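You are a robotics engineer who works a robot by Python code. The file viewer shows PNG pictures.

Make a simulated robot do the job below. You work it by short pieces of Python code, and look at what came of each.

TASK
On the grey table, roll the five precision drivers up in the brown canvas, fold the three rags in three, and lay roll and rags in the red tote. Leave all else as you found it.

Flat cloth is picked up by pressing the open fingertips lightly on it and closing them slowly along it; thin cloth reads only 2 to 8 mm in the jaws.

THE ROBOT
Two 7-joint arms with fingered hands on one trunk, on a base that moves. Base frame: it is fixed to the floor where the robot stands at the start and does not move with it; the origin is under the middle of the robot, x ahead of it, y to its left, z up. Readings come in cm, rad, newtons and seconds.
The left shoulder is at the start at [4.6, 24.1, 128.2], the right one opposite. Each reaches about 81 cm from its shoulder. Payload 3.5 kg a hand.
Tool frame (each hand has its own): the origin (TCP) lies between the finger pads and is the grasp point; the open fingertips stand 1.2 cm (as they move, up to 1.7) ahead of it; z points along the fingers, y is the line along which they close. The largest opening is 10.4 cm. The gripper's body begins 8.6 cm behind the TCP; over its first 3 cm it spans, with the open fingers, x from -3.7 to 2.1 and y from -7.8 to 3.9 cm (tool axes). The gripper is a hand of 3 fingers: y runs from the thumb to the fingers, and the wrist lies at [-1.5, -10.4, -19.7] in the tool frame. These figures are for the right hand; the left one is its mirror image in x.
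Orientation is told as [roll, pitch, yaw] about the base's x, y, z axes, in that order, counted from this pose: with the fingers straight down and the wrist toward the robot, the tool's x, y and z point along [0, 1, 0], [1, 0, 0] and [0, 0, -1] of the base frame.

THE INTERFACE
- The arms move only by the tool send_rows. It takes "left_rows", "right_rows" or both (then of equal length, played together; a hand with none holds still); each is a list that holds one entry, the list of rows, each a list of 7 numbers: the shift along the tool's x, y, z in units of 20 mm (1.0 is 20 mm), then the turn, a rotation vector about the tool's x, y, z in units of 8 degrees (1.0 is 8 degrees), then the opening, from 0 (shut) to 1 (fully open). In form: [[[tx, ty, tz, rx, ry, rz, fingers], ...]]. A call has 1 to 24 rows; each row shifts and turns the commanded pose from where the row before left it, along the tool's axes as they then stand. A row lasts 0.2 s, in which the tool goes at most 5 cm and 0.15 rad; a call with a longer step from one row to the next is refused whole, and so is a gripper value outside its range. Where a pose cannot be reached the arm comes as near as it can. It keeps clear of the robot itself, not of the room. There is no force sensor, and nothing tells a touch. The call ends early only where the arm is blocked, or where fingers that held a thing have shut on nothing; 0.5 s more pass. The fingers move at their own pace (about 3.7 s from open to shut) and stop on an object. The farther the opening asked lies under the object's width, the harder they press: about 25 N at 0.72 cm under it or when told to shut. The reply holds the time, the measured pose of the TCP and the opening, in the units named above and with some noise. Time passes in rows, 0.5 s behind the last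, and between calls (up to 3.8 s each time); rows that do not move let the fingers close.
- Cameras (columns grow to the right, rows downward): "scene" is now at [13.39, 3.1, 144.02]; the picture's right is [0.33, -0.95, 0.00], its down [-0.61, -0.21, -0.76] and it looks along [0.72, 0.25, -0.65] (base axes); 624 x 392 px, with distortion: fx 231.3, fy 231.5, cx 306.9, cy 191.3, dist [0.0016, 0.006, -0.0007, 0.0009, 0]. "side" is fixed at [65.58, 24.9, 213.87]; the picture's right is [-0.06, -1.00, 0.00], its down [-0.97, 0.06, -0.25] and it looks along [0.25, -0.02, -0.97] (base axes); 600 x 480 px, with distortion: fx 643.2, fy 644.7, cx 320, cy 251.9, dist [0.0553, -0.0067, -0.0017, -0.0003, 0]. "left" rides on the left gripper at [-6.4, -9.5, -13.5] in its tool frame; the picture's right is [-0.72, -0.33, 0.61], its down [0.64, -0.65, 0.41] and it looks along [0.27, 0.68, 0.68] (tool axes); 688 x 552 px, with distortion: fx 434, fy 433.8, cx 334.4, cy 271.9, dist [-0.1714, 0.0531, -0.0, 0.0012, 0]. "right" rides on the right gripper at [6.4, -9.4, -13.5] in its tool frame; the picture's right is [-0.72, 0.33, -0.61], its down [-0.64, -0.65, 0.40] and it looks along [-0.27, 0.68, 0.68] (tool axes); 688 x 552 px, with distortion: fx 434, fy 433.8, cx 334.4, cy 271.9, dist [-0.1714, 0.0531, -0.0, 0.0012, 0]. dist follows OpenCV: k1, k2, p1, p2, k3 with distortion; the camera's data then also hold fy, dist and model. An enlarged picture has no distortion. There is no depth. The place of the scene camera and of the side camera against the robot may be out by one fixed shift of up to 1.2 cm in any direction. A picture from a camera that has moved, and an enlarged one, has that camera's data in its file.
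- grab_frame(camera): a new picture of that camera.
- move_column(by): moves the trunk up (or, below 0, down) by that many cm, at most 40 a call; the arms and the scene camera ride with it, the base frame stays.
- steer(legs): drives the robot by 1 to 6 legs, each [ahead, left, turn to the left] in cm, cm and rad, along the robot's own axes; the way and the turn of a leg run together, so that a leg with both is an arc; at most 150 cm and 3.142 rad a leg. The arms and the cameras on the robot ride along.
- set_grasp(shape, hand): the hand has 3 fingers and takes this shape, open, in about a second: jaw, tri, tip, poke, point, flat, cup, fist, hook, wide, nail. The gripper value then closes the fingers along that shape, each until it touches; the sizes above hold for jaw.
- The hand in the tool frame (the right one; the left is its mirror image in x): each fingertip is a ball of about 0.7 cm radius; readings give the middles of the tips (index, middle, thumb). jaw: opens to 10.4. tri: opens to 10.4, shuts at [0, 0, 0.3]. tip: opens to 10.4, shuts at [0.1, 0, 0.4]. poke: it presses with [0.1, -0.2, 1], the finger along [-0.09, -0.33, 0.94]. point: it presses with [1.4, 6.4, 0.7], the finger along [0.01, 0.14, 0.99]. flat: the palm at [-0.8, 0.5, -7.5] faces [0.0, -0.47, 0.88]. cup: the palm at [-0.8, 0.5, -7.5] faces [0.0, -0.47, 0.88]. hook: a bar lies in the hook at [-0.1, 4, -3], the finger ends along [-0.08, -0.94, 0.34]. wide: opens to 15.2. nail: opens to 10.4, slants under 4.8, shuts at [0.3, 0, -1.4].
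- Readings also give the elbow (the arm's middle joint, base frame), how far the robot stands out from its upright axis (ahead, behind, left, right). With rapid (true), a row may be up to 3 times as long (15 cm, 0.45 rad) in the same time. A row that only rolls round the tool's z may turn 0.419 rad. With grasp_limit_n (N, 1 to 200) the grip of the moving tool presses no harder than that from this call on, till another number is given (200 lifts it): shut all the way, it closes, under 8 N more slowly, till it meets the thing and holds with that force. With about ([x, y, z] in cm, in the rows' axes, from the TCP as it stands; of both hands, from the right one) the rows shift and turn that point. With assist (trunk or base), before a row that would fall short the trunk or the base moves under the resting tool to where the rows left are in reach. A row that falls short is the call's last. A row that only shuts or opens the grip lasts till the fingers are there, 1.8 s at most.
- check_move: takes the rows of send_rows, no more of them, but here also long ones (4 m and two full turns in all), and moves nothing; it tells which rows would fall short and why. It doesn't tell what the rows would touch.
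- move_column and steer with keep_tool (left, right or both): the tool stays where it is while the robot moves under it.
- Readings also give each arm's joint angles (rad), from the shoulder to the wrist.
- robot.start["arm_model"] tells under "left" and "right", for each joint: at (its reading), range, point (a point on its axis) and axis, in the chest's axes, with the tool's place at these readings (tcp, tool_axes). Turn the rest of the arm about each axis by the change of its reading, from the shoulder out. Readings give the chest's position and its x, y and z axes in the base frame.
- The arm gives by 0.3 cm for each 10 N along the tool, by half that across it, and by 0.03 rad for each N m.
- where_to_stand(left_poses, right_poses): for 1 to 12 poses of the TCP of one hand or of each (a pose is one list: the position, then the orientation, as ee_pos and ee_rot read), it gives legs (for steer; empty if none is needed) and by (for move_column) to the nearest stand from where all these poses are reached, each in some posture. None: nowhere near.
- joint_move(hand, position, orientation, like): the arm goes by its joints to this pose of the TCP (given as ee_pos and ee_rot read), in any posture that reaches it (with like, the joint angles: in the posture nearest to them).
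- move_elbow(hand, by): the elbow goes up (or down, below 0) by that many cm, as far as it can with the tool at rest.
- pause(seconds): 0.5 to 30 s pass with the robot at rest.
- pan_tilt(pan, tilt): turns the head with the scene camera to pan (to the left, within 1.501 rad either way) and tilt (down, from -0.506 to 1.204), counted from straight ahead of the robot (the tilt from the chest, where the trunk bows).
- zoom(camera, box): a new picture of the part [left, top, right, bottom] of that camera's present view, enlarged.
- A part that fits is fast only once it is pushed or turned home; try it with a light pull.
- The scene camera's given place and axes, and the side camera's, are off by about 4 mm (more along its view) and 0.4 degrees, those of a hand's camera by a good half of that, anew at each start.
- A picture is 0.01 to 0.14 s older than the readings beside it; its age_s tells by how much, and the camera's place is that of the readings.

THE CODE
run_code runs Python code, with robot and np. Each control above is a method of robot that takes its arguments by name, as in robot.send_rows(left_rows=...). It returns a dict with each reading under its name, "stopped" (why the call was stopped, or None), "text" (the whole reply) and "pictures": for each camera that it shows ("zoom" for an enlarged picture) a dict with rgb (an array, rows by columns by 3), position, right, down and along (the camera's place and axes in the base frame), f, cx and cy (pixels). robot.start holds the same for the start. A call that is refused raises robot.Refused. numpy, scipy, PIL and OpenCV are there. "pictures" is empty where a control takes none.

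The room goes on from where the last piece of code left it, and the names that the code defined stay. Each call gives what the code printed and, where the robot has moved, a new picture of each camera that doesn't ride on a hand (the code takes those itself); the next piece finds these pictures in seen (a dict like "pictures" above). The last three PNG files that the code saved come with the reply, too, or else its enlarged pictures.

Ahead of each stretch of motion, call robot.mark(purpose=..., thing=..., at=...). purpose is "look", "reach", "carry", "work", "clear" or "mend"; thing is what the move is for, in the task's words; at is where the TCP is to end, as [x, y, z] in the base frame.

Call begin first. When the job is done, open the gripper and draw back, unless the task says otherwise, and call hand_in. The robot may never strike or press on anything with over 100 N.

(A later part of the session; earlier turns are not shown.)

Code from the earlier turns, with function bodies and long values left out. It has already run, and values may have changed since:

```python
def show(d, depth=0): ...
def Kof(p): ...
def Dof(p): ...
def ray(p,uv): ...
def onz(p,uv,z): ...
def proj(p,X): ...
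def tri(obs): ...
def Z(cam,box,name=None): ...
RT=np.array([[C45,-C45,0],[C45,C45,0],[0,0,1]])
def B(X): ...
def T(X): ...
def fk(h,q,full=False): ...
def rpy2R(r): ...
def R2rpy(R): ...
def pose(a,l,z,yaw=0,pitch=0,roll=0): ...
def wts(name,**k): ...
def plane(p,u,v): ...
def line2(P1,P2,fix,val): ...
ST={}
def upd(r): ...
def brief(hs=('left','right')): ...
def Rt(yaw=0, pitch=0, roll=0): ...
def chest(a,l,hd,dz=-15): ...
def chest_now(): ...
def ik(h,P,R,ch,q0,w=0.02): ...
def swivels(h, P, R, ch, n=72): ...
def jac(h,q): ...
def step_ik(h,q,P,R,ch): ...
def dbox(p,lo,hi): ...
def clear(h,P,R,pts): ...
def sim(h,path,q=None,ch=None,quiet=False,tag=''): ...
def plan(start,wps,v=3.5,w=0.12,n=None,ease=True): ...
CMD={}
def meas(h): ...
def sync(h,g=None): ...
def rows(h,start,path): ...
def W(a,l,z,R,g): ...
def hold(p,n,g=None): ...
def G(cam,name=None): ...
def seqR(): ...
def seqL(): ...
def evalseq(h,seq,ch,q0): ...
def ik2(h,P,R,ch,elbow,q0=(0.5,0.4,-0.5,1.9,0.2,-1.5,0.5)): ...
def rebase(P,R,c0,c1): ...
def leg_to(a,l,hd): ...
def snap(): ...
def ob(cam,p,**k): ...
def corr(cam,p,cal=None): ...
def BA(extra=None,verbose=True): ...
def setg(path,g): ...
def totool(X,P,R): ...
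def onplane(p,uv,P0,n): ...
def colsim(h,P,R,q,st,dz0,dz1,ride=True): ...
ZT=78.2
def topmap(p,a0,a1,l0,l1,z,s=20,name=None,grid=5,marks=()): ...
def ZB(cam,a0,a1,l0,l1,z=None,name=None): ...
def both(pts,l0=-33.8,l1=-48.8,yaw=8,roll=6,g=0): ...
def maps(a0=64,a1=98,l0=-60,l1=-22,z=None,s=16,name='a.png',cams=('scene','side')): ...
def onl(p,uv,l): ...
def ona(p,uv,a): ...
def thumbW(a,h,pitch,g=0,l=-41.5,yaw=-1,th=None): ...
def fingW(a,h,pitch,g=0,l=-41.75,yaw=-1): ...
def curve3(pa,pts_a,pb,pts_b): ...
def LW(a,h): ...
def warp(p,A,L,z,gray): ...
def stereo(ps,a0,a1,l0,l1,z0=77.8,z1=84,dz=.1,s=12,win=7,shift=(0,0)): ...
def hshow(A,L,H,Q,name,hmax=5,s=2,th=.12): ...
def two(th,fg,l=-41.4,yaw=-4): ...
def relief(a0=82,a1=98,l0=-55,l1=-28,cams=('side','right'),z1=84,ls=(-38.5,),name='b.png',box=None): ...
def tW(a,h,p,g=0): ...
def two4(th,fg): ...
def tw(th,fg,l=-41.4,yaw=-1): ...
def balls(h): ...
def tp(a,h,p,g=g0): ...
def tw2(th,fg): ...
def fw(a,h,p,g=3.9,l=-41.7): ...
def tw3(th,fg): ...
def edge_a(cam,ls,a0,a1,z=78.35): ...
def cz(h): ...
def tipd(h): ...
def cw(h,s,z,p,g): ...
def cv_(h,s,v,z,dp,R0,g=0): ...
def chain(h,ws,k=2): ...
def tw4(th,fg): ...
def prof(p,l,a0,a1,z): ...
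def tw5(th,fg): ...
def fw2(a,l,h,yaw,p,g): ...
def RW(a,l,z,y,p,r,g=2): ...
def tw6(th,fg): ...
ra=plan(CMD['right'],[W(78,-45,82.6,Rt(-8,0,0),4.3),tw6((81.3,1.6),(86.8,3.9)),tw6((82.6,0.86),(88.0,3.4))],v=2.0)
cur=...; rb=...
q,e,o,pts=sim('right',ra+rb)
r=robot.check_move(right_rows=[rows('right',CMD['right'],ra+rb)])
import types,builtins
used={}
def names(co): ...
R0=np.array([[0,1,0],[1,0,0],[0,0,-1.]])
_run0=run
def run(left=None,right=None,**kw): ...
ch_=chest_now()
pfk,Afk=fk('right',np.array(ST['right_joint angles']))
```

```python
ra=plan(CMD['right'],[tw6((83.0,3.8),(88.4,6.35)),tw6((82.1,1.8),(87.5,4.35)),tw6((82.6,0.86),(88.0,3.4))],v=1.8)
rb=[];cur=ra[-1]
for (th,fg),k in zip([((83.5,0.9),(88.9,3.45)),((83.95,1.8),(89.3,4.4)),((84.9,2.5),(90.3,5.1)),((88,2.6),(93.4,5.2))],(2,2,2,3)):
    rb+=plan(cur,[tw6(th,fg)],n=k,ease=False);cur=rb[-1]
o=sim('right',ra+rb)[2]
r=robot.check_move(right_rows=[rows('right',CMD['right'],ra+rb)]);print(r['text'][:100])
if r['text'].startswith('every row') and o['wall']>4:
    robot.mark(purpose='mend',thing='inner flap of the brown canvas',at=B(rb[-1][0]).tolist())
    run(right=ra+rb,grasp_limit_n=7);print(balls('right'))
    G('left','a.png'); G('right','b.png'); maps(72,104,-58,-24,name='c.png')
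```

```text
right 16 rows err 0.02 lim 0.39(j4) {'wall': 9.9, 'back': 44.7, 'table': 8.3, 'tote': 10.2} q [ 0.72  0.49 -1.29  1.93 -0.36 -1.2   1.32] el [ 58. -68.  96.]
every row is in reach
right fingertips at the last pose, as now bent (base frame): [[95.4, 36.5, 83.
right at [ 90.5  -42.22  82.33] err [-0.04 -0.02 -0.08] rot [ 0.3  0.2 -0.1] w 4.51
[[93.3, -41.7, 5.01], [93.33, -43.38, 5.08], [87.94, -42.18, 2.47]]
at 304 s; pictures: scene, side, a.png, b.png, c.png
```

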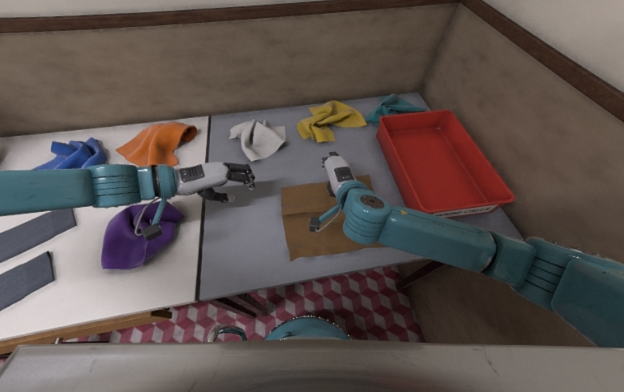

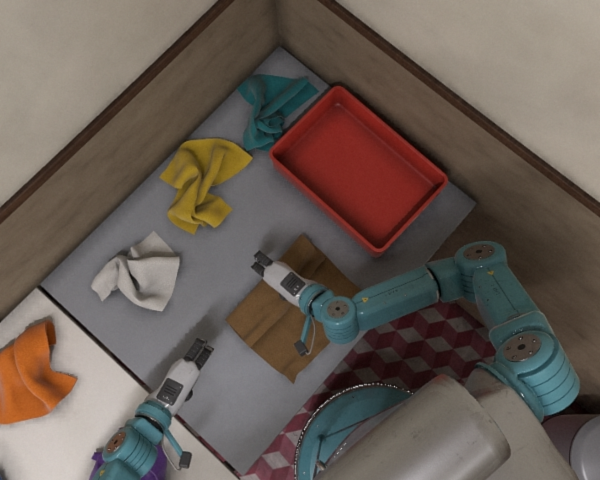

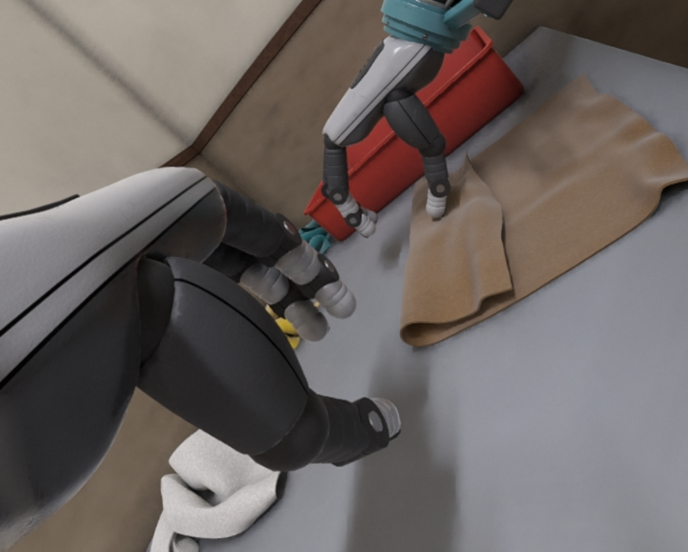

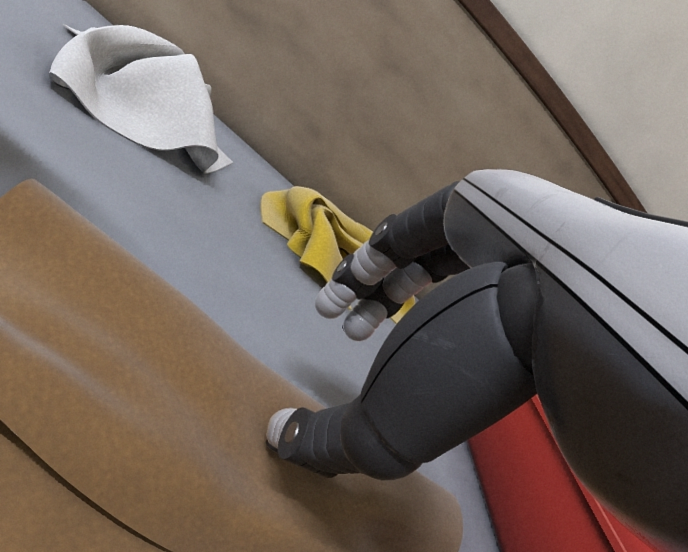

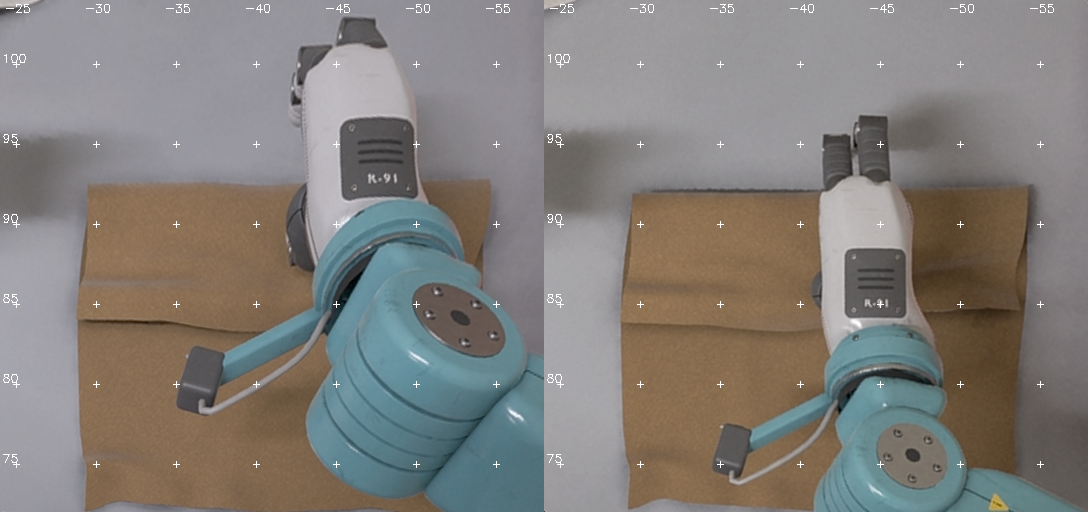

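```python
zL=corr('left',Z('left',[392,255,532,367],'a.png')); zS=ZB('side',81,94,-38,-26,name='b.png'); zC=ZB('scene',81,94,-40,-26,name='c.png')
```

```text
at 304 s; pictures: a.png, b.png, c.png
```

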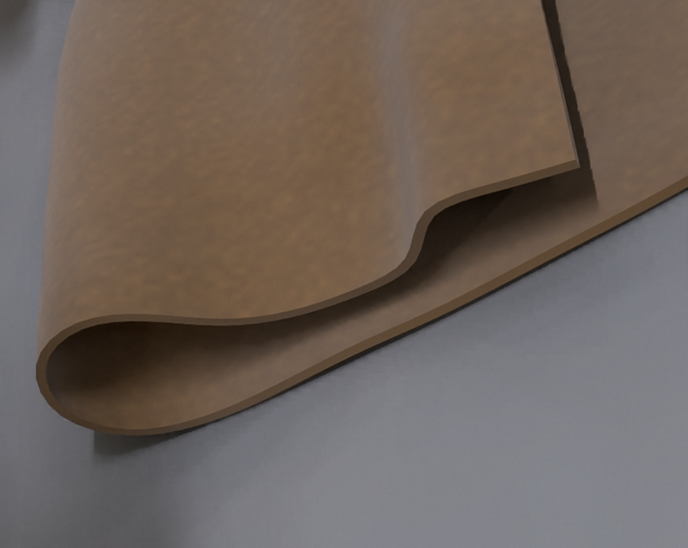

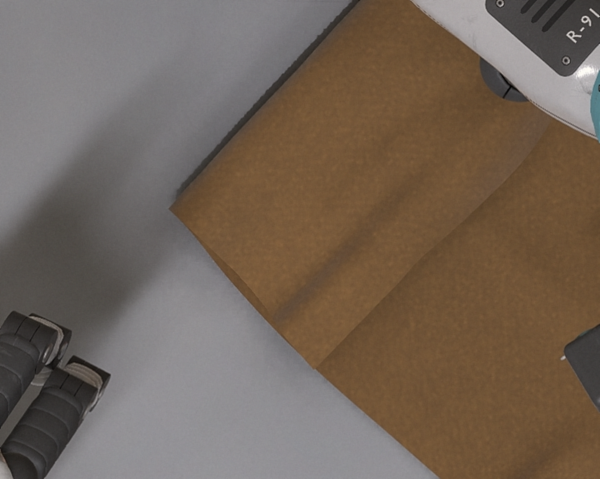

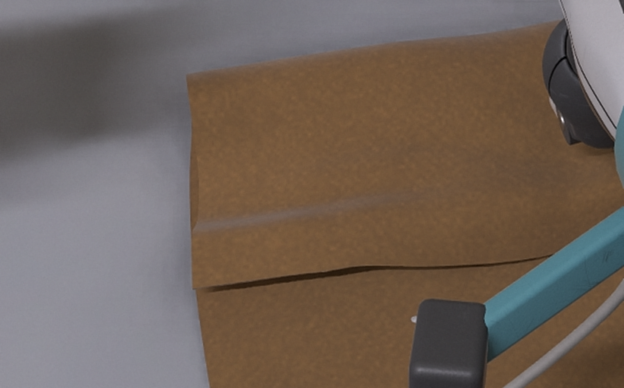

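```python
def TT(*obs):
    X=tri(list(obs));X=X[0] if isinstance(X,tuple) else X
    return (T(X)-[0,0,ZT]).round(2)
print('corner',TT((zL,(578,163)),(zS,(315,369))),TT((zL,(578,163)),(zC,(193,288))))
for uv in [(578,163),(500,185),(430,210),(405,268),(300,305),(200,321),(100,319),(42,370),(130,432),(400,335),(600,228)]:
    print(uv,[(np.array(onl(zL,uv,l))-[0,0,ZT]).round(2).tolist() for l in (-29.0,-29.4)])
```

```text
corner [ 83.69 -28.76   1.11] [ 83.67 -28.79   1.08]
(578, 163) [[83.74, -29.0, 0.94], [83.86, -29.4, 0.67]]
(500, 185) [[84.61, -29.0, 1.22], [84.75, -29.4, 0.95]]
(430, 210) [[85.45, -29.0, 1.41], [85.61, -29.4, 1.15]]
(405, 268) [[86.22, -29.0, 0.87], [86.39, -29.4, 0.59]]
(300, 305) [[87.59, -29.0, 1.17], [87.79, -29.4, 0.89]]
(200, 321) [[88.75, -29.0, 1.72], [88.97, -29.4, 1.46]]
(100, 319) [[89.75, -29.0, 2.53], [89.99, -29.4, 2.28]]
(42, 370) [[90.95, -29.0, 2.32], [91.21, -29.4, 2.07]]
(130, 432) [[90.75, -29.0, 0.76], [91.01, -29.4, 0.48]]
(400, 335) [[86.92, -29.0, 0.02], [87.11, -29.4, -0.27]]
(600, 228) [[84.1, -29.0, -0.01], [84.22, -29.4, -0.31]]
at 304 s; pictures: none, as the robot has not moved
```

```python
zL=corr('left',Z('left',[435,140,545,228],'a.png')); zS=ZB('side',81,90,-56,-45,name='b.png')
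```

```text
at 304 s; pictures: a.png, b.png
```

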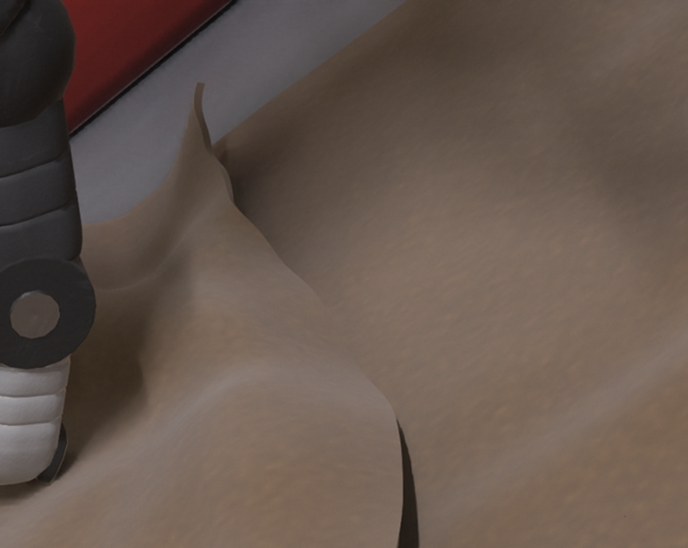

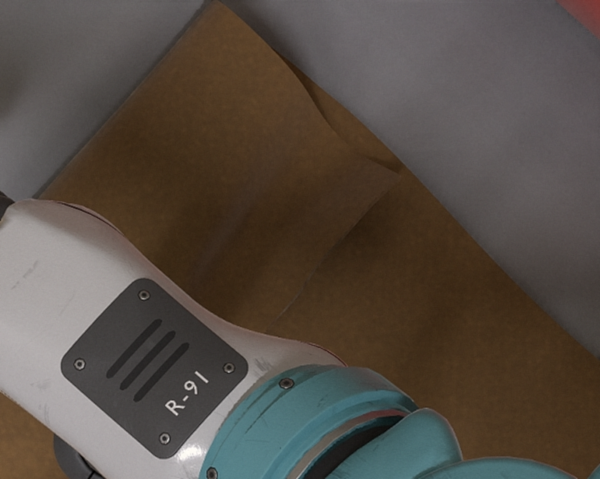

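```python
print(TT((zL,(200,83)),(zS,(400,173))))
EL=np.array([(200,83),(204,115),(212,148),(228,170),(234,203),(290,268),(325,303),(392,405),(400,425)],float)
def on_curve(pa_,uv,pb_,E_,z0=78.3,z1=83):
    best=None
    for z in np.arange(z0,z1,.03):
        X=onz(pa_,uv,z);q_=proj(pb_,[X])[0]
        d_=min(np.linalg.norm(q_-(E_[i]+np.clip((q_-E_[i])@(E_[i+1]-E_[i])/np.sum((E_[i+1]-E_[i])**2),0,1)*(E_[i+1]-E_[i]))) for i in range(len(E_)-1))
        if best is None or d_<best[0]: best=(round(d_,1),(T(X)-[0,0,ZT]).round(2))
    return best
for uv in [(380,197),(355,225),(330,250),(305,285),(285,310)]: print(uv,on_curve(zS,uv,zL,EL))
```

```text
[ 84.52 -53.56   1.48]
(380, 197) (np.float64(0.3), array([ 84.51, -52.63,   1.48]))
(355, 225) (np.float64(0.1), array([ 84.49, -51.51,   1.57]))
(330, 250) (np.float64(0.2), array([ 84.66, -50.61,   0.76]))
(305, 285) (np.float64(0.1), array([ 84.45, -49.28,   1.21]))
(285, 310) (np.float64(0.0), array([ 84.53, -48.48,   0.31]))
at 304 s; pictures: none, as the robot has not moved
```

```python
def th3(a,l,h,p=-25,g=4.5,yaw=-3): return thumbW(a,h,p,g,l=l,yaw=yaw,th=(0,-g/2-.78,.35))
ra=plan(CMD['right'],[th3(86.5,-44,4.2),th3(82.6,-50,3.2),th3(82.7,-51.3,0.84)],v=2.2)
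rb=[];cur=ra[-1]
for w,k in zip([th3(84.7,-51.3,0.84),th3(85.9,-51.0,1.3),th3(87.2,-50.2,2.6),th3(89.5,-48.3,3.2)],(2,2,2,2)):
    rb+=plan(cur,[w],n=k,ease=False);cur=rb[-1]
o=sim('right',ra+rb)[2]
r=robot.check_move(right_rows=[rows('right',CMD['right'],ra+rb)]);print(r['text'][:100])
if r['text'].startswith('every row') and o['wall']>4:
    robot.mark(purpose='mend',thing='inner flap of the brown canvas',at=B(rb[-1][0]).tolist())
    run(right=ra+rb,grasp_limit_n=7);print(balls('right'));brief(['right'])
    G('left','a.png'); G('right','b.png'); maps(72,104,-58,-24,name='c.png')
```

```text
right 16 rows err 0.02 lim 0.34(j4) {'wall': 4.0, 'back': 42.9, 'table': 8.5, 'tote': 6.0} q [ 0.76  0.63 -1.24  1.95 -0.24 -1.12  1.32] el [ 58. -71.  99.]
every row is in reach
right fingertips at the last pose, as now bent (base frame): [[101.0, 33.1, 83
at 304 s; pictures: scene, side
```

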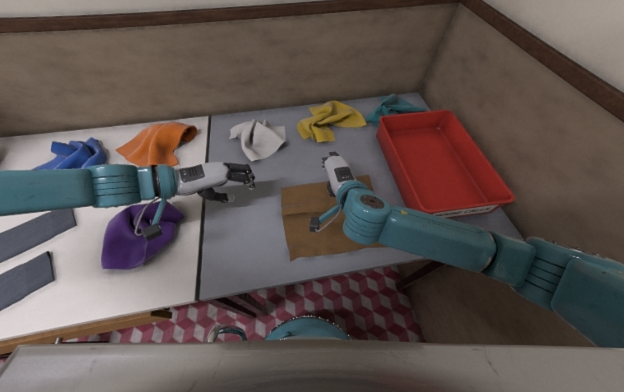

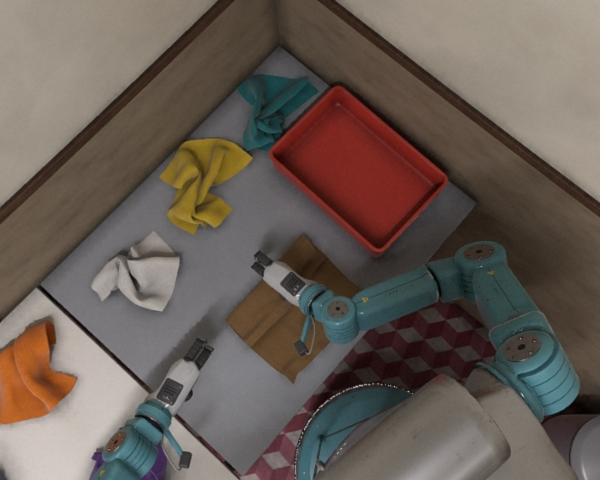

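```python
ra=plan(CMD['right'],[th3(86.5,-44,4.2,yaw=-5),th3(82.6,-50,3.2,yaw=-13),th3(82.7,-51.3,0.84,yaw=-14)],v=2.2)
rb=[];cur=ra[-1]
for w,k in zip([th3(84.7,-51.3,0.84,yaw=-14),th3(85.9,-51.0,1.3,yaw=-14),th3(87.2,-50.2,2.6,yaw=-13),th3(89.5,-48.3,3.2,yaw=-10)],(2,2,2,2)):
    rb+=plan(cur,[w],n=k,ease=False);cur=rb[-1]
o=sim('right',ra+rb)[2]
r=robot.check_move(right_rows=[rows('right',CMD['right'],ra+rb)]);print(r['text'][:100])
if r['text'].startswith('every row') and o['wall']>4:
    robot.mark(purpose='mend',thing='inner flap of the brown canvas',at=B(rb[-1][0]).tolist())
    run(right=ra+rb,grasp_limit_n=7);print(balls('right'));brief(['right'])
    G('left','a.png'); G('right','b.png'); maps(72,104,-58,-24,name='c.png')
```

```text
right 16 rows err 0.02 lim 0.36(j4) {'wall': 6.2, 'back': 42.9, 'table': 8.5, 'tote': 7.6} q [ 0.73  0.57 -1.22  1.93 -0.29 -1.26  1.35] el [ 58. -70.  97.]
every row is in reach
right fingertips at the last pose, as now bent (base frame): [[101.5, 32.7, 83
right at [ 92.04 -48.74  82.99] err [-0.01  0.01 -0.01] rot [-0.2  0.1  0.1] w 4.51
[[94.91, -48.65, 5.6], [94.69, -50.32, 5.68], [89.48, -48.32, 3.2]]
right T [ 92.04 -48.74  82.99] rpy [ -0.3 -24.9  -9.8] w 4.51 elbow [ 58. -70.  97.] q [0.728, 0.565, -1.208, 1.93, -0.29, -1.255, 1.34] tips [[0.58, 2.89, 0.45], [-1.1, 2.98, 0.41], [-0.02, -3.03, 0.35]]
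t 307.3 base [ 42.54 -28.31] -10.0 chest [ 46.99 -29.24 119.46] bow 7.9 out [57.0, 24.0, 57.0, 45.0] stopped None
at 307 s; pictures: scene, side, a.png, b.png, c.png
```

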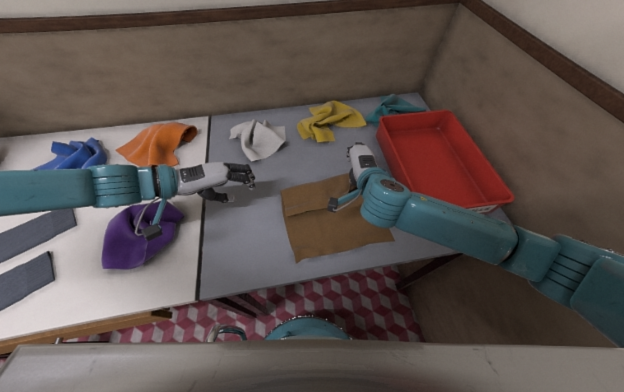

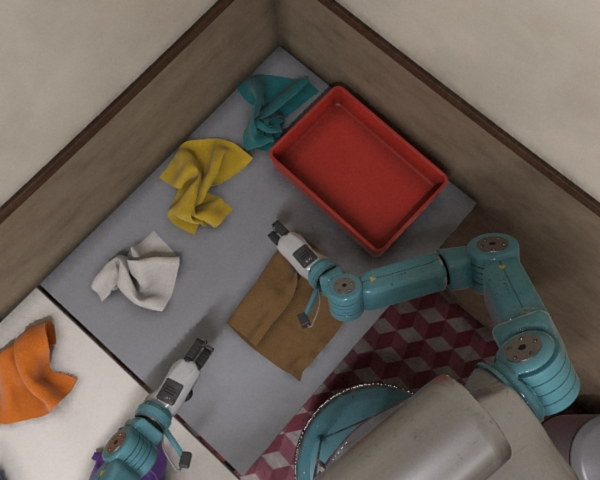

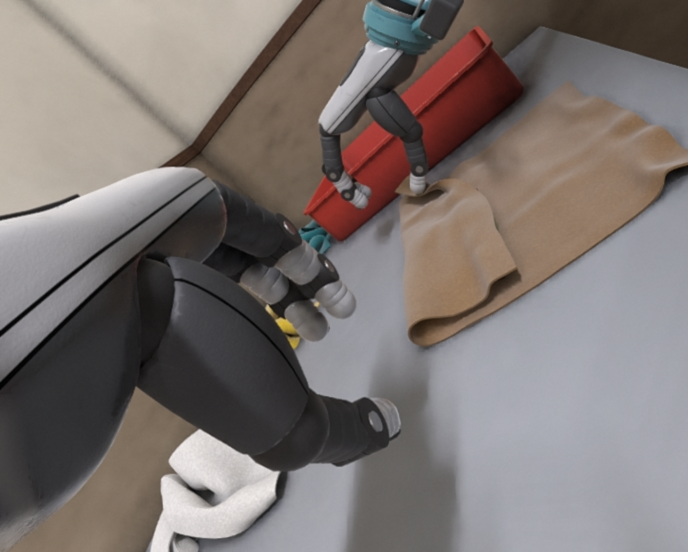

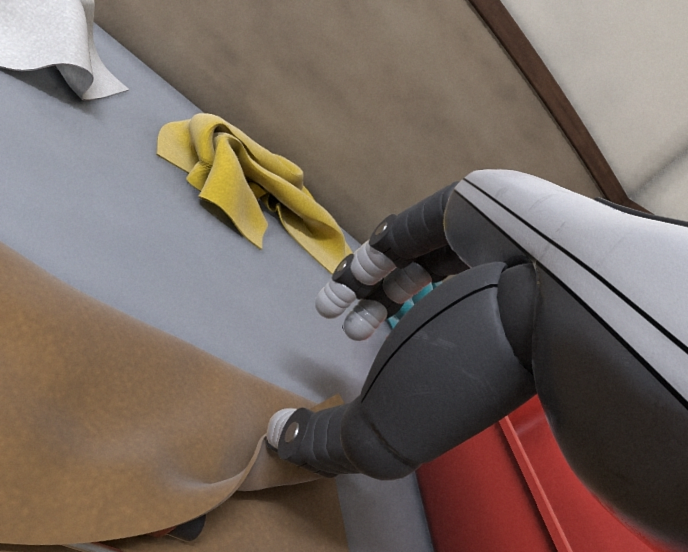

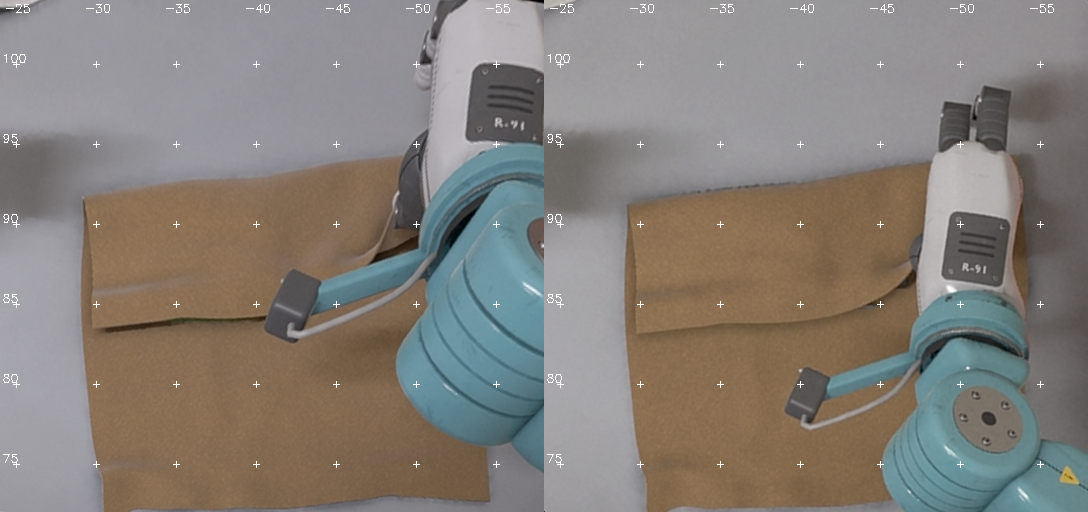

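```python
rb=[];cur=CMD['right']
for w,k in zip([th3(89.3,-47.6,2.45,yaw=-8),th3(89.8,-45.0,2.45,yaw=-4),th3(91.2,-41.5,2.7,yaw=0),th3(93.5,-38.5,3.0,yaw=4)],(2,2,3,3)):
    rb+=plan(cur,[w],n=k,ease=False);cur=rb[-1]
o=sim('right',rb)[2]
run(right=rb,grasp_limit_n=7);print(balls('right'))
G('left','a.png'); G('right','b.png'); maps(72,104,-58,-24,name='c.png')
```

```text
right 10 rows err 0.01 lim 0.59(j4) {'wall': 9.1, 'back': 38.7, 'table': 10.1, 'tote': 9.1} q [ 0.84  0.34 -1.28  1.7  -0.22 -1.07  1.23] el [ 63. -64.  97.]
right at [ 96.07 -38.37  82.74] err [-0.02 -0.06 -0.06] rot [-0.   0.2 -0.1] w 4.51
[[98.84, -37.6, 5.34], [99.02, -39.27, 5.42], [93.48, -38.57, 2.95]]
at 310 s; pictures: scene, side, a.png, b.png, c.png
```

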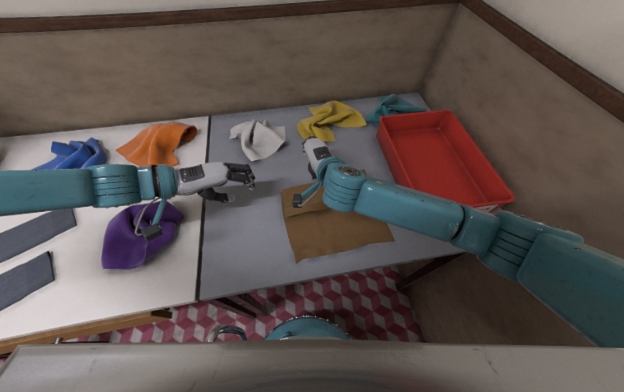

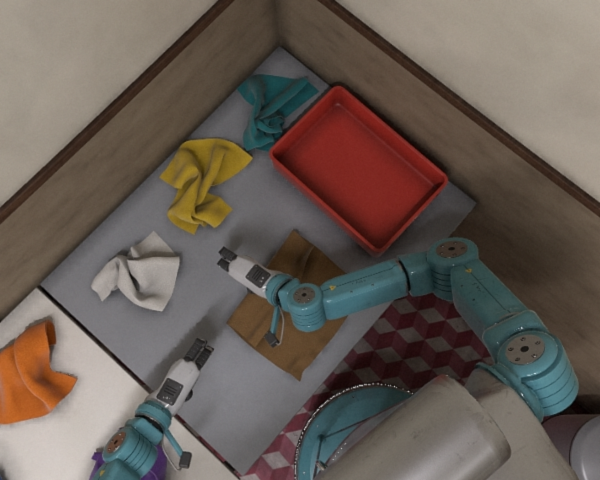

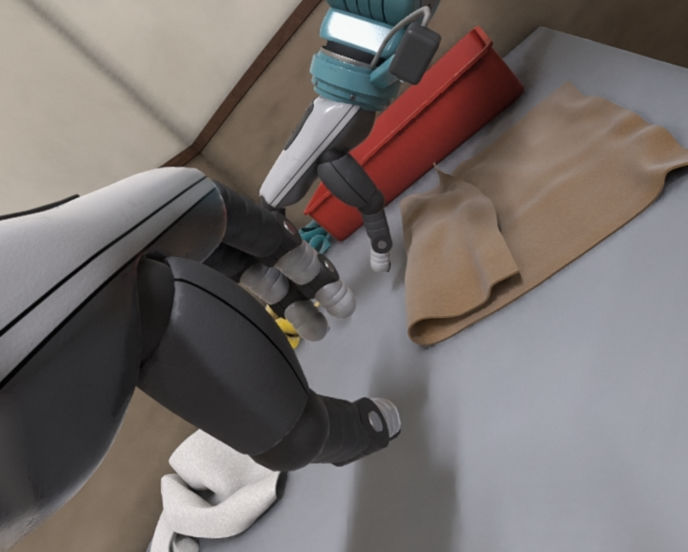

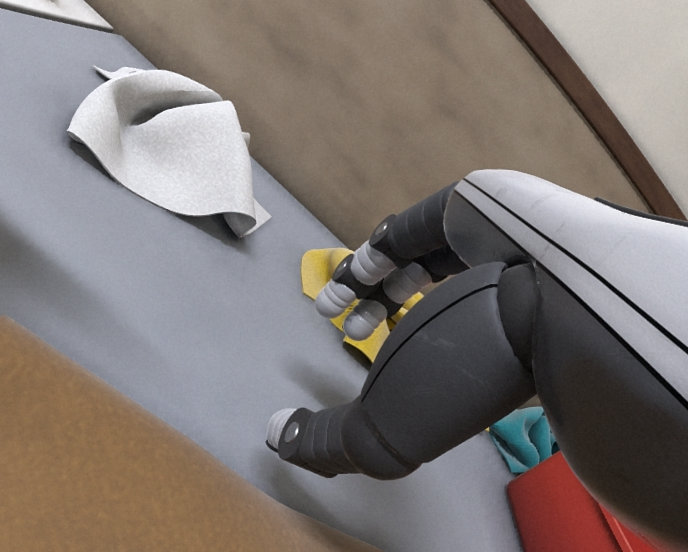

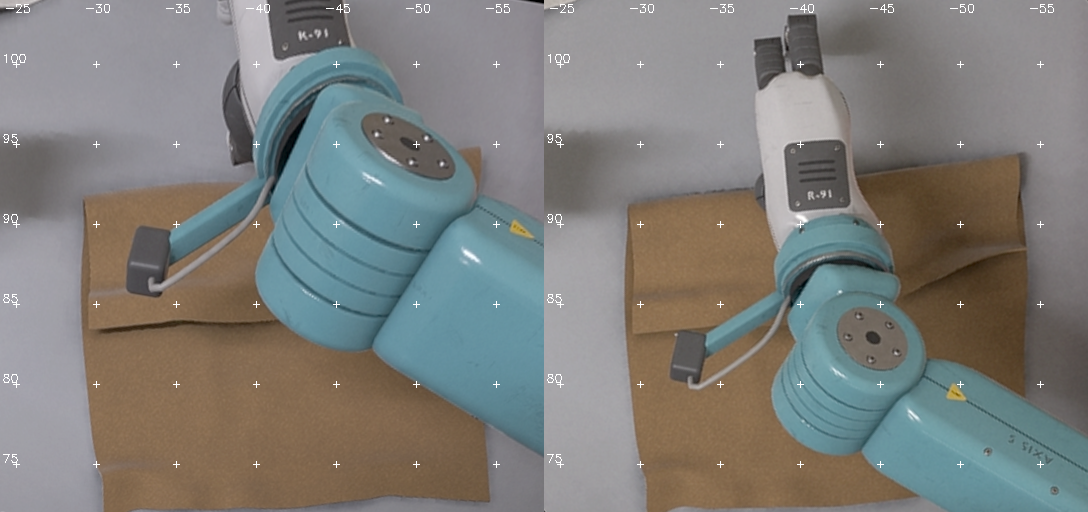

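```python
brief()
zL=corr('left',Z('left',[390,145,560,360],'a.png')); zS=ZB('side',81,96,-56,-27,name='b.png'); zC=ZB('scene',80,94,-44,-26,name='c.png')
```

```text
left T [ 88.   -20.53  86.  ] rpy [  2.1 -27.8 -74.9] w 4.03 elbow [ 72.  17. 114.] q [1.48, 1.129, -2.033, 1.958, 0.408, 0.169, 0.67] tips [[-0.64, 2.66, 0.49], [1.15, 2.71, 0.48], [0.01, -2.83, 0.25]]
right T [ 96.07 -38.37  82.74] rpy [  0.  -24.8   3.9] w 4.51 elbow [ 63. -64.  97.] q [0.846, 0.346, -1.286, 1.703, -0.211, -1.075, 1.234] tips [[0.58, 2.89, 0.45], [-1.1, 2.98, 0.41], [-0.02, -3.03, 0.35]]
t 309.8 base [ 42.54 -28.31] -10.0 chest [ 47.02 -29.24 119.42] bow 7.9 out [60.0, 24.0, 57.0, 38.0] stopped None
at 310 s; pictures: a.png, b.png, c.png
```

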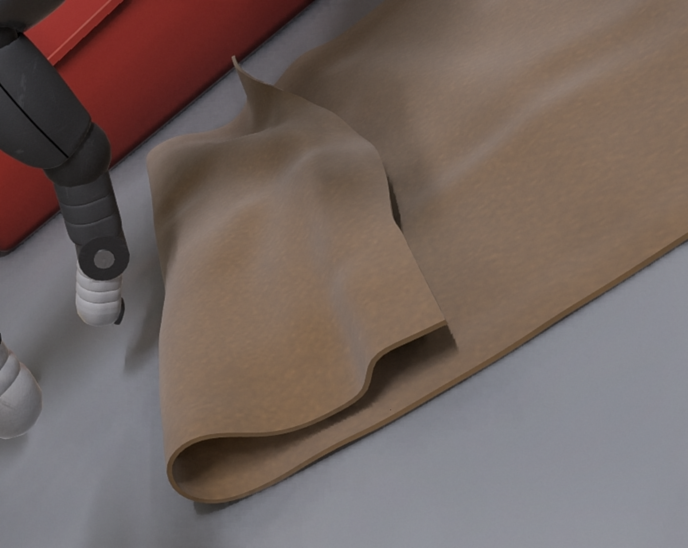

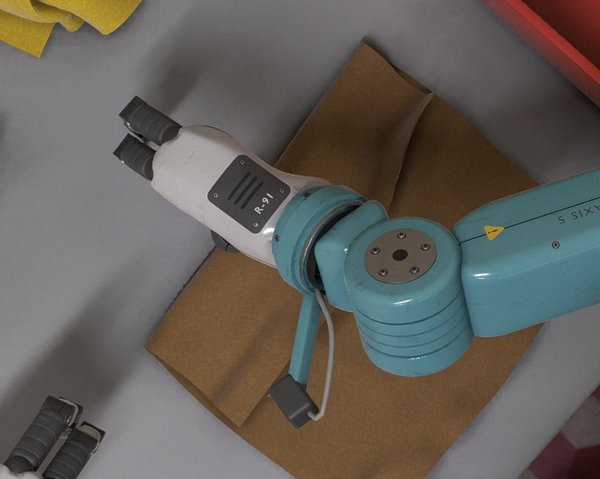

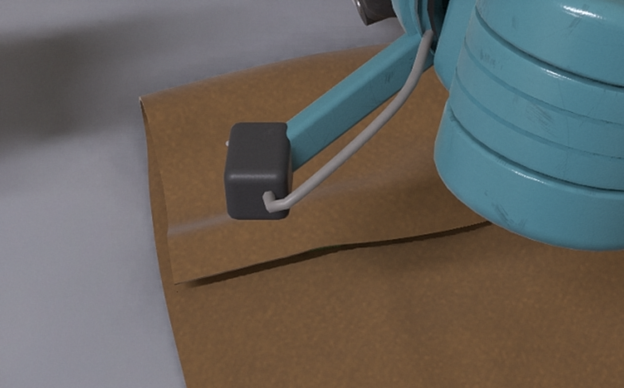

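```python
print('L corner',TT((zL,(446,323)),(zS,(240,427))),TT((zL,(446,323)),(zC,(175,283))))
print('R corner',TT((zL,(235,57)),(zS,(433,94))))
EL=np.array([(235,57),(243,70),(270,84),(300,97),(335,114),(360,135),(378,152),(387,175),(392,215),(420,270),(446,323)],float)
for uv in [(425,108),(415,128),(405,155),(398,180),(392,205)]: print(uv,on_curve(zS,uv,zL,EL))
for uv in [(446,323),(410,340),(375,357),(362,395),(300,425),(240,437),(190,440),(170,470)]:
    print(uv,(np.array(onl(zL,uv,-29.6))-[0,0,ZT]).round(2).tolist())
```

```text
L corner [ 82.94 -29.54   1.3 ] [ 82.96 -29.59   1.26]
R corner [ 87.97 -53.58   2.62]
(425, 108) (np.float64(0.0), array([ 87.77, -52.54,   2.56]))
(415, 128) (np.float64(0.0), array([ 87.4 , -51.15,   2.35]))
(405, 155) (np.float64(0.1), array([ 86.74, -49.43,   2.08]))
(398, 180) (np.float64(0.1), array([ 86.04, -47.95,   1.69]))
(392, 205) (np.float64(0.2), array([ 85.32, -46.54,   1.12]))
(446, 323) [82.96, -29.6, 1.26]
(410, 340) [83.83, -29.6, 1.36]
(375, 357) [84.71, -29.6, 1.45]
(362, 395) [85.6, -29.6, 0.71]
(300, 425) [87.3, -29.6, 0.86]
(240, 437) [88.71, -29.6, 1.45]
(190, 440) [89.77, -29.6, 2.14]
(170, 470) [90.87, -29.6, 1.68]
at 310 s; pictures: none, as the robot has not moved
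```

```python
def thp(a,l,h,yaw,p,g,roll=0):
    R=Rt(yaw,p,roll);return (np.array([a,l,ZT+h])-R@np.array([0,-g/2-.76,.33]),R,g)
ra=plan(CMD['right'],[thp(90,-44,4.6,-3,-27,3.4),thp(85.2,-51.0,3.6,-8,-30,3),thp(85.0,-51.6,0.86,-8,-32,3)],n=11)
la=plan(CMD['left'],[thp(82.0,-24.5,3.5,-55,-31,3),thp(81.4,-28.0,0.86,-45,-33,3)],n=11)
rb=plan(ra[-1],[thp(88.0,-51.8,0.86,-8,-32,3)],n=5,ease=False)
lb=plan(la[-1],[thp(84.0,-30.6,0.86,-45,-33,3)],n=5,ease=False)
o=sim('right',ra+rb)[2];sim('left',la+lb)
r=robot.check_move(left_rows=[rows('left',CMD['left'],la+lb)],right_rows=[rows('right',CMD['right'],ra+rb)]);print(r['text'][:100])
if r['text'].startswith('every row') and o['wall']>4:
    robot.mark(purpose='mend',thing='inner flap of the brown canvas',at=B(rb[-1][0]).tolist())
    run(left=la+lb,right=ra+rb,grasp_limit_n=7);print(balls('left'),balls('right'))
    Z('left',[220,240,520,480],'a.png'); Z('right',[170,260,470,500],'b.png'); maps(72,104,-58,-24,name='c.png')
```

```text
right 16 rows err 0.01 lim 0.41(j4) {'wall': 5.3, 'back': 39.3, 'table': 6.6, 'tote': 5.6} q [ 0.61  0.7  -1.25  1.94 -0.55 -1.1   1.53] el [ 54. -73.  98.]
 left 16 rows err 0.01 lim 0.33(j4) {'wall': 57.0, 'back': 37.5, 'table': 6.4, 'tote': 32.7} q [ 0.17  0.55 -0.81  2.03 -0.22 -0.51  0.65] el [58.  7. 92.]
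every row is in reach
left fingertips at the last pose, as now bent (base frame): [[85.2, 37.1, 81.7
left at [ 85.15 -31.86  80.54] err [-0.06 -0.05 -0.03] rot [ 0.1  0.2 -0.1] w 3.03
right at [ 89.75 -52.12  80.45] err [ 0.03 -0.08 -0.09] rot [-0.  -0.1  0.2] w 3.07
[[86.17, -33.73, 3.21], [87.39, -32.54, 3.2], [83.86, -30.62, 0.8]] [[91.97, -51.82, 3.1], [91.67, -53.46, 3.01], [88.03, -51.89, 0.82]]
at 313 s; pictures: scene, side, a.png, b.png, c.png
```

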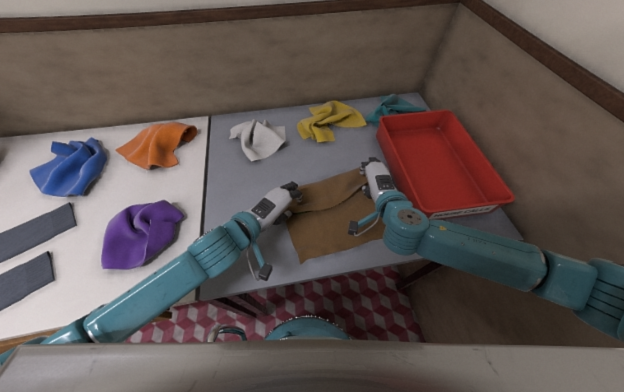

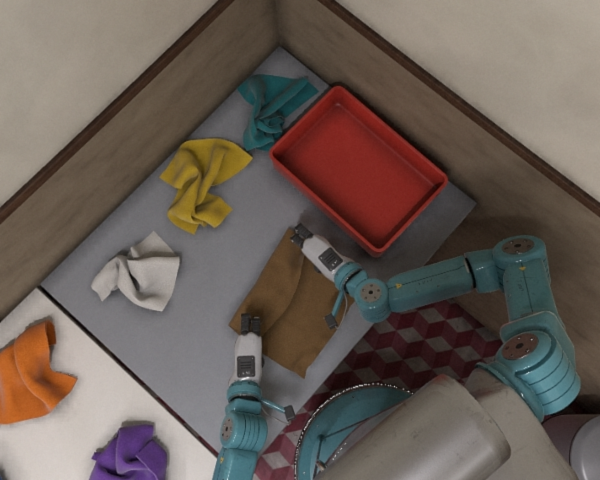

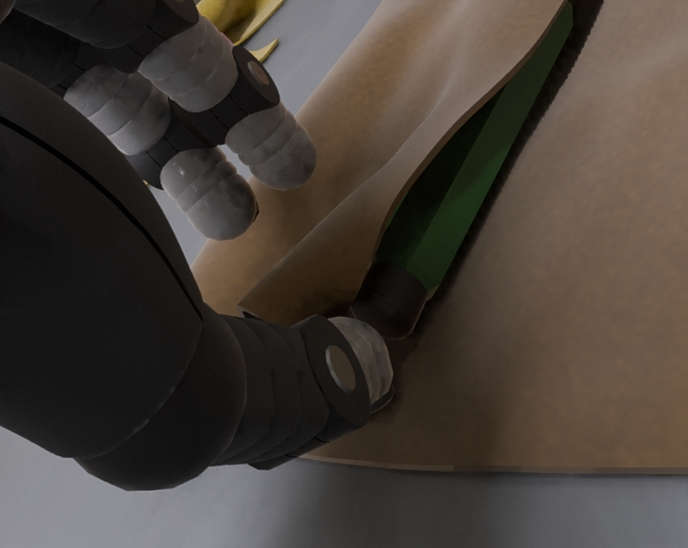

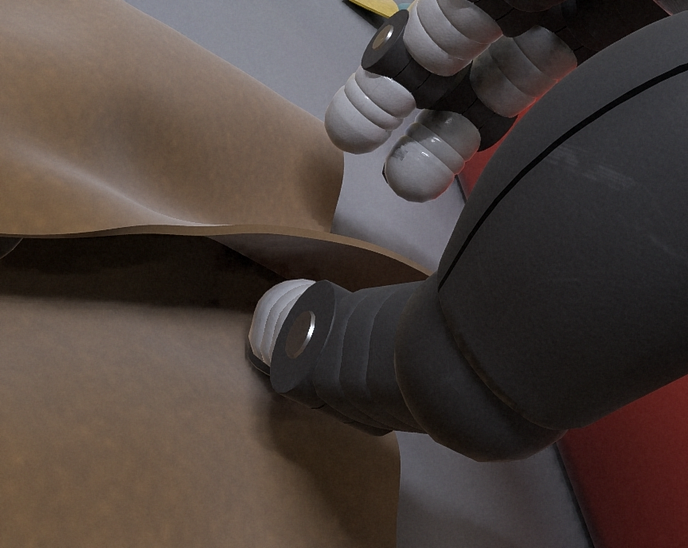

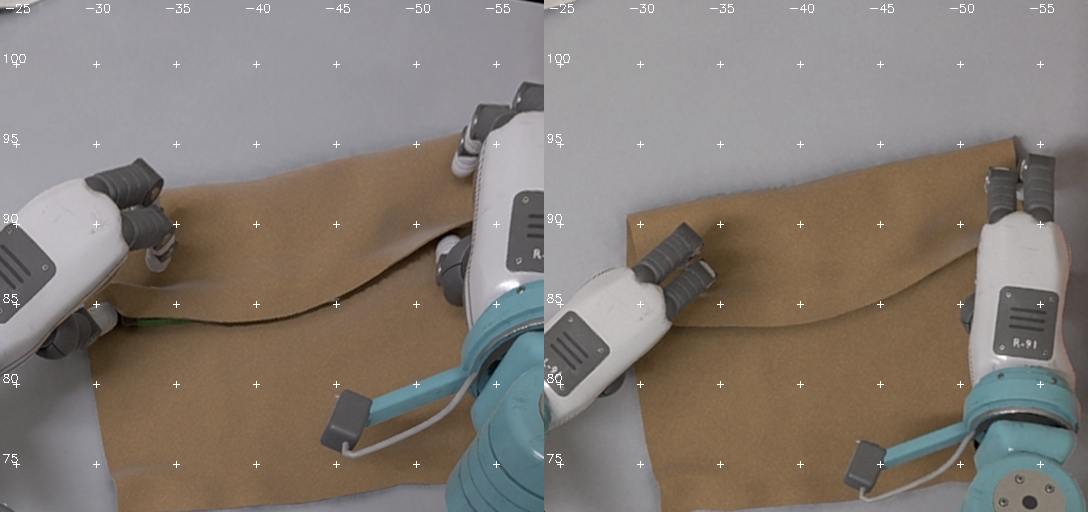

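```python
def closing(h,a,l,hh,yaw,p0,p1,g0,n=6):
    out=[]
    for i in range(n):
        f=(i+1)/n;g=g0*(1-f)
        P_,R_,_=thp(a,l,hh,yaw,p0+(p1-p0)*f,g);out.append((P_,R_,g))
    return out
rc=closing('right',88.15,-51.85,0.9,-8,-32,-20,3)
lc=closing('left',84.35,-30.35,0.9,-45,-33,-30,3)
rc+=hold(rc[-1],2,0);lc+=hold(lc[-1],2,0)
run(left=lc,right=rc,grasp_limit_n=8);print(tipd('left'),tipd('right'))
Z('left',[220,240,520,480],'a.png'); Z('right',[170,260,470,500],'b.png')
```

```text
left at [ 84.65 -30.71  79.78] err [-0.05 -0.01  0.01] rot [-0.1 -0.1  0. ] w 0.0
right at [ 88.69 -51.87  79.69] err [-0.05  0.07  0.02] rot [0.1 0.1 0.3] w 0.0
[1.5  1.53] [1.43 1.48]
at 316 s; pictures: scene, side, a.png, b.png
```

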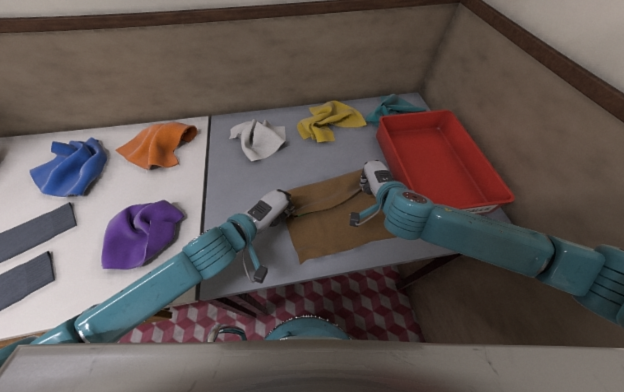

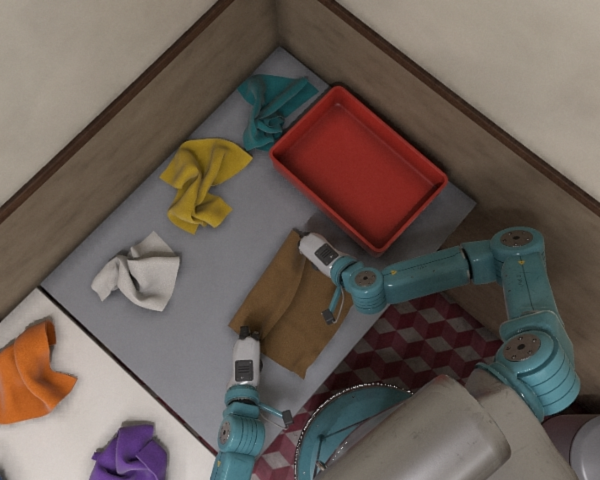

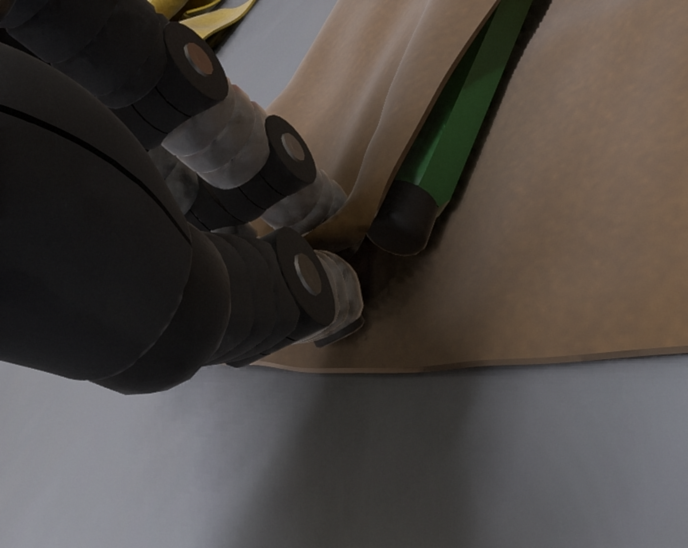

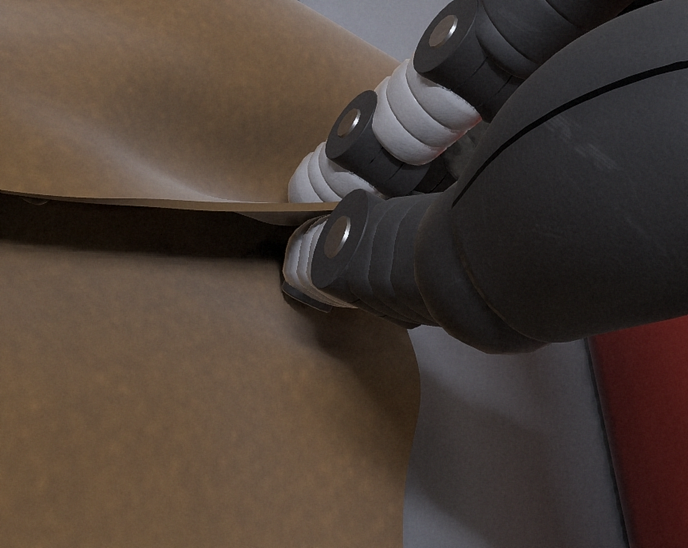

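```python
l1=plan(CMD['left'],[W(85.8,-30.7,82.8,Rt(-45,-28,0),0),W(89.8,-30.6,86.0,Rt(-47,-24,0),0),W(95,-30.4,85.0,Rt(-50,-22,0),0),W(99.3,-30.2,80.8,Rt(-52,-20,0),0)],n=13)
r1=plan(CMD['right'],[W(89.6,-51.8,82.8,Rt(-8,-19,0),0),W(93.2,-51.7,85.8,Rt(-6,-16,0),0),W(97.5,-51.5,84.8,Rt(-4,-13,0),0),W(100.6,-51.4,80.8,Rt(-3,-10,0),0)],n=13)
sim('left',l1);o=sim('right',r1)[2]
r=robot.check_move(left_rows=[rows('left',CMD['left'],l1)],right_rows=[rows('right',CMD['right'],r1)]);print(r['text'][:100])
if r['text'].startswith('every row') and o['wall']>4:
    robot.mark(purpose='mend',thing='inner flap of the brown canvas',at=B(r1[-1][0]).tolist())
    run(left=l1,right=r1,grasp_limit_n=9);print(tipd('left'),tipd('right'))
    G('left','a.png'); G('right','b.png'); maps(70,106,-58,-24,name='c.png')
```

```text
left 13 rows err 0.01 lim 0.37(j4) {'wall': 57.7, 'back': 28.8, 'table': 7.3, 'tote': 33.5} q [ 0.83  0.6  -1.08  1.57  0.73 -0.5   0.18] el [ 73.   6. 100.]
 right 13 rows err 0.01 lim 0.48(j4) {'wall': 5.4, 'back': 31.1, 'table': 9.5, 'tote': 7.0} q [ 1.01  0.48 -1.21  1.47  0.3  -0.96  1.  ] el [ 64. -69. 102.]
every row is in reach
left fingertips at the last pose, as now bent (base frame): [[92.1, 47.9, 80.5
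left at [ 99.28 -30.24  80.76] err [-0.02 -0.04 -0.04] rot [-0.1 -0.2 -0.2] w 0.0
right at [100.55 -51.43  80.71] err [-0.05 -0.03 -0.09] rot [-0.  -0.1  0.1] w 0.0
[1.61 1.55] [1.37 1.52]
at 319 s; pictures: scene, side, a.png, b.png, c.png
```

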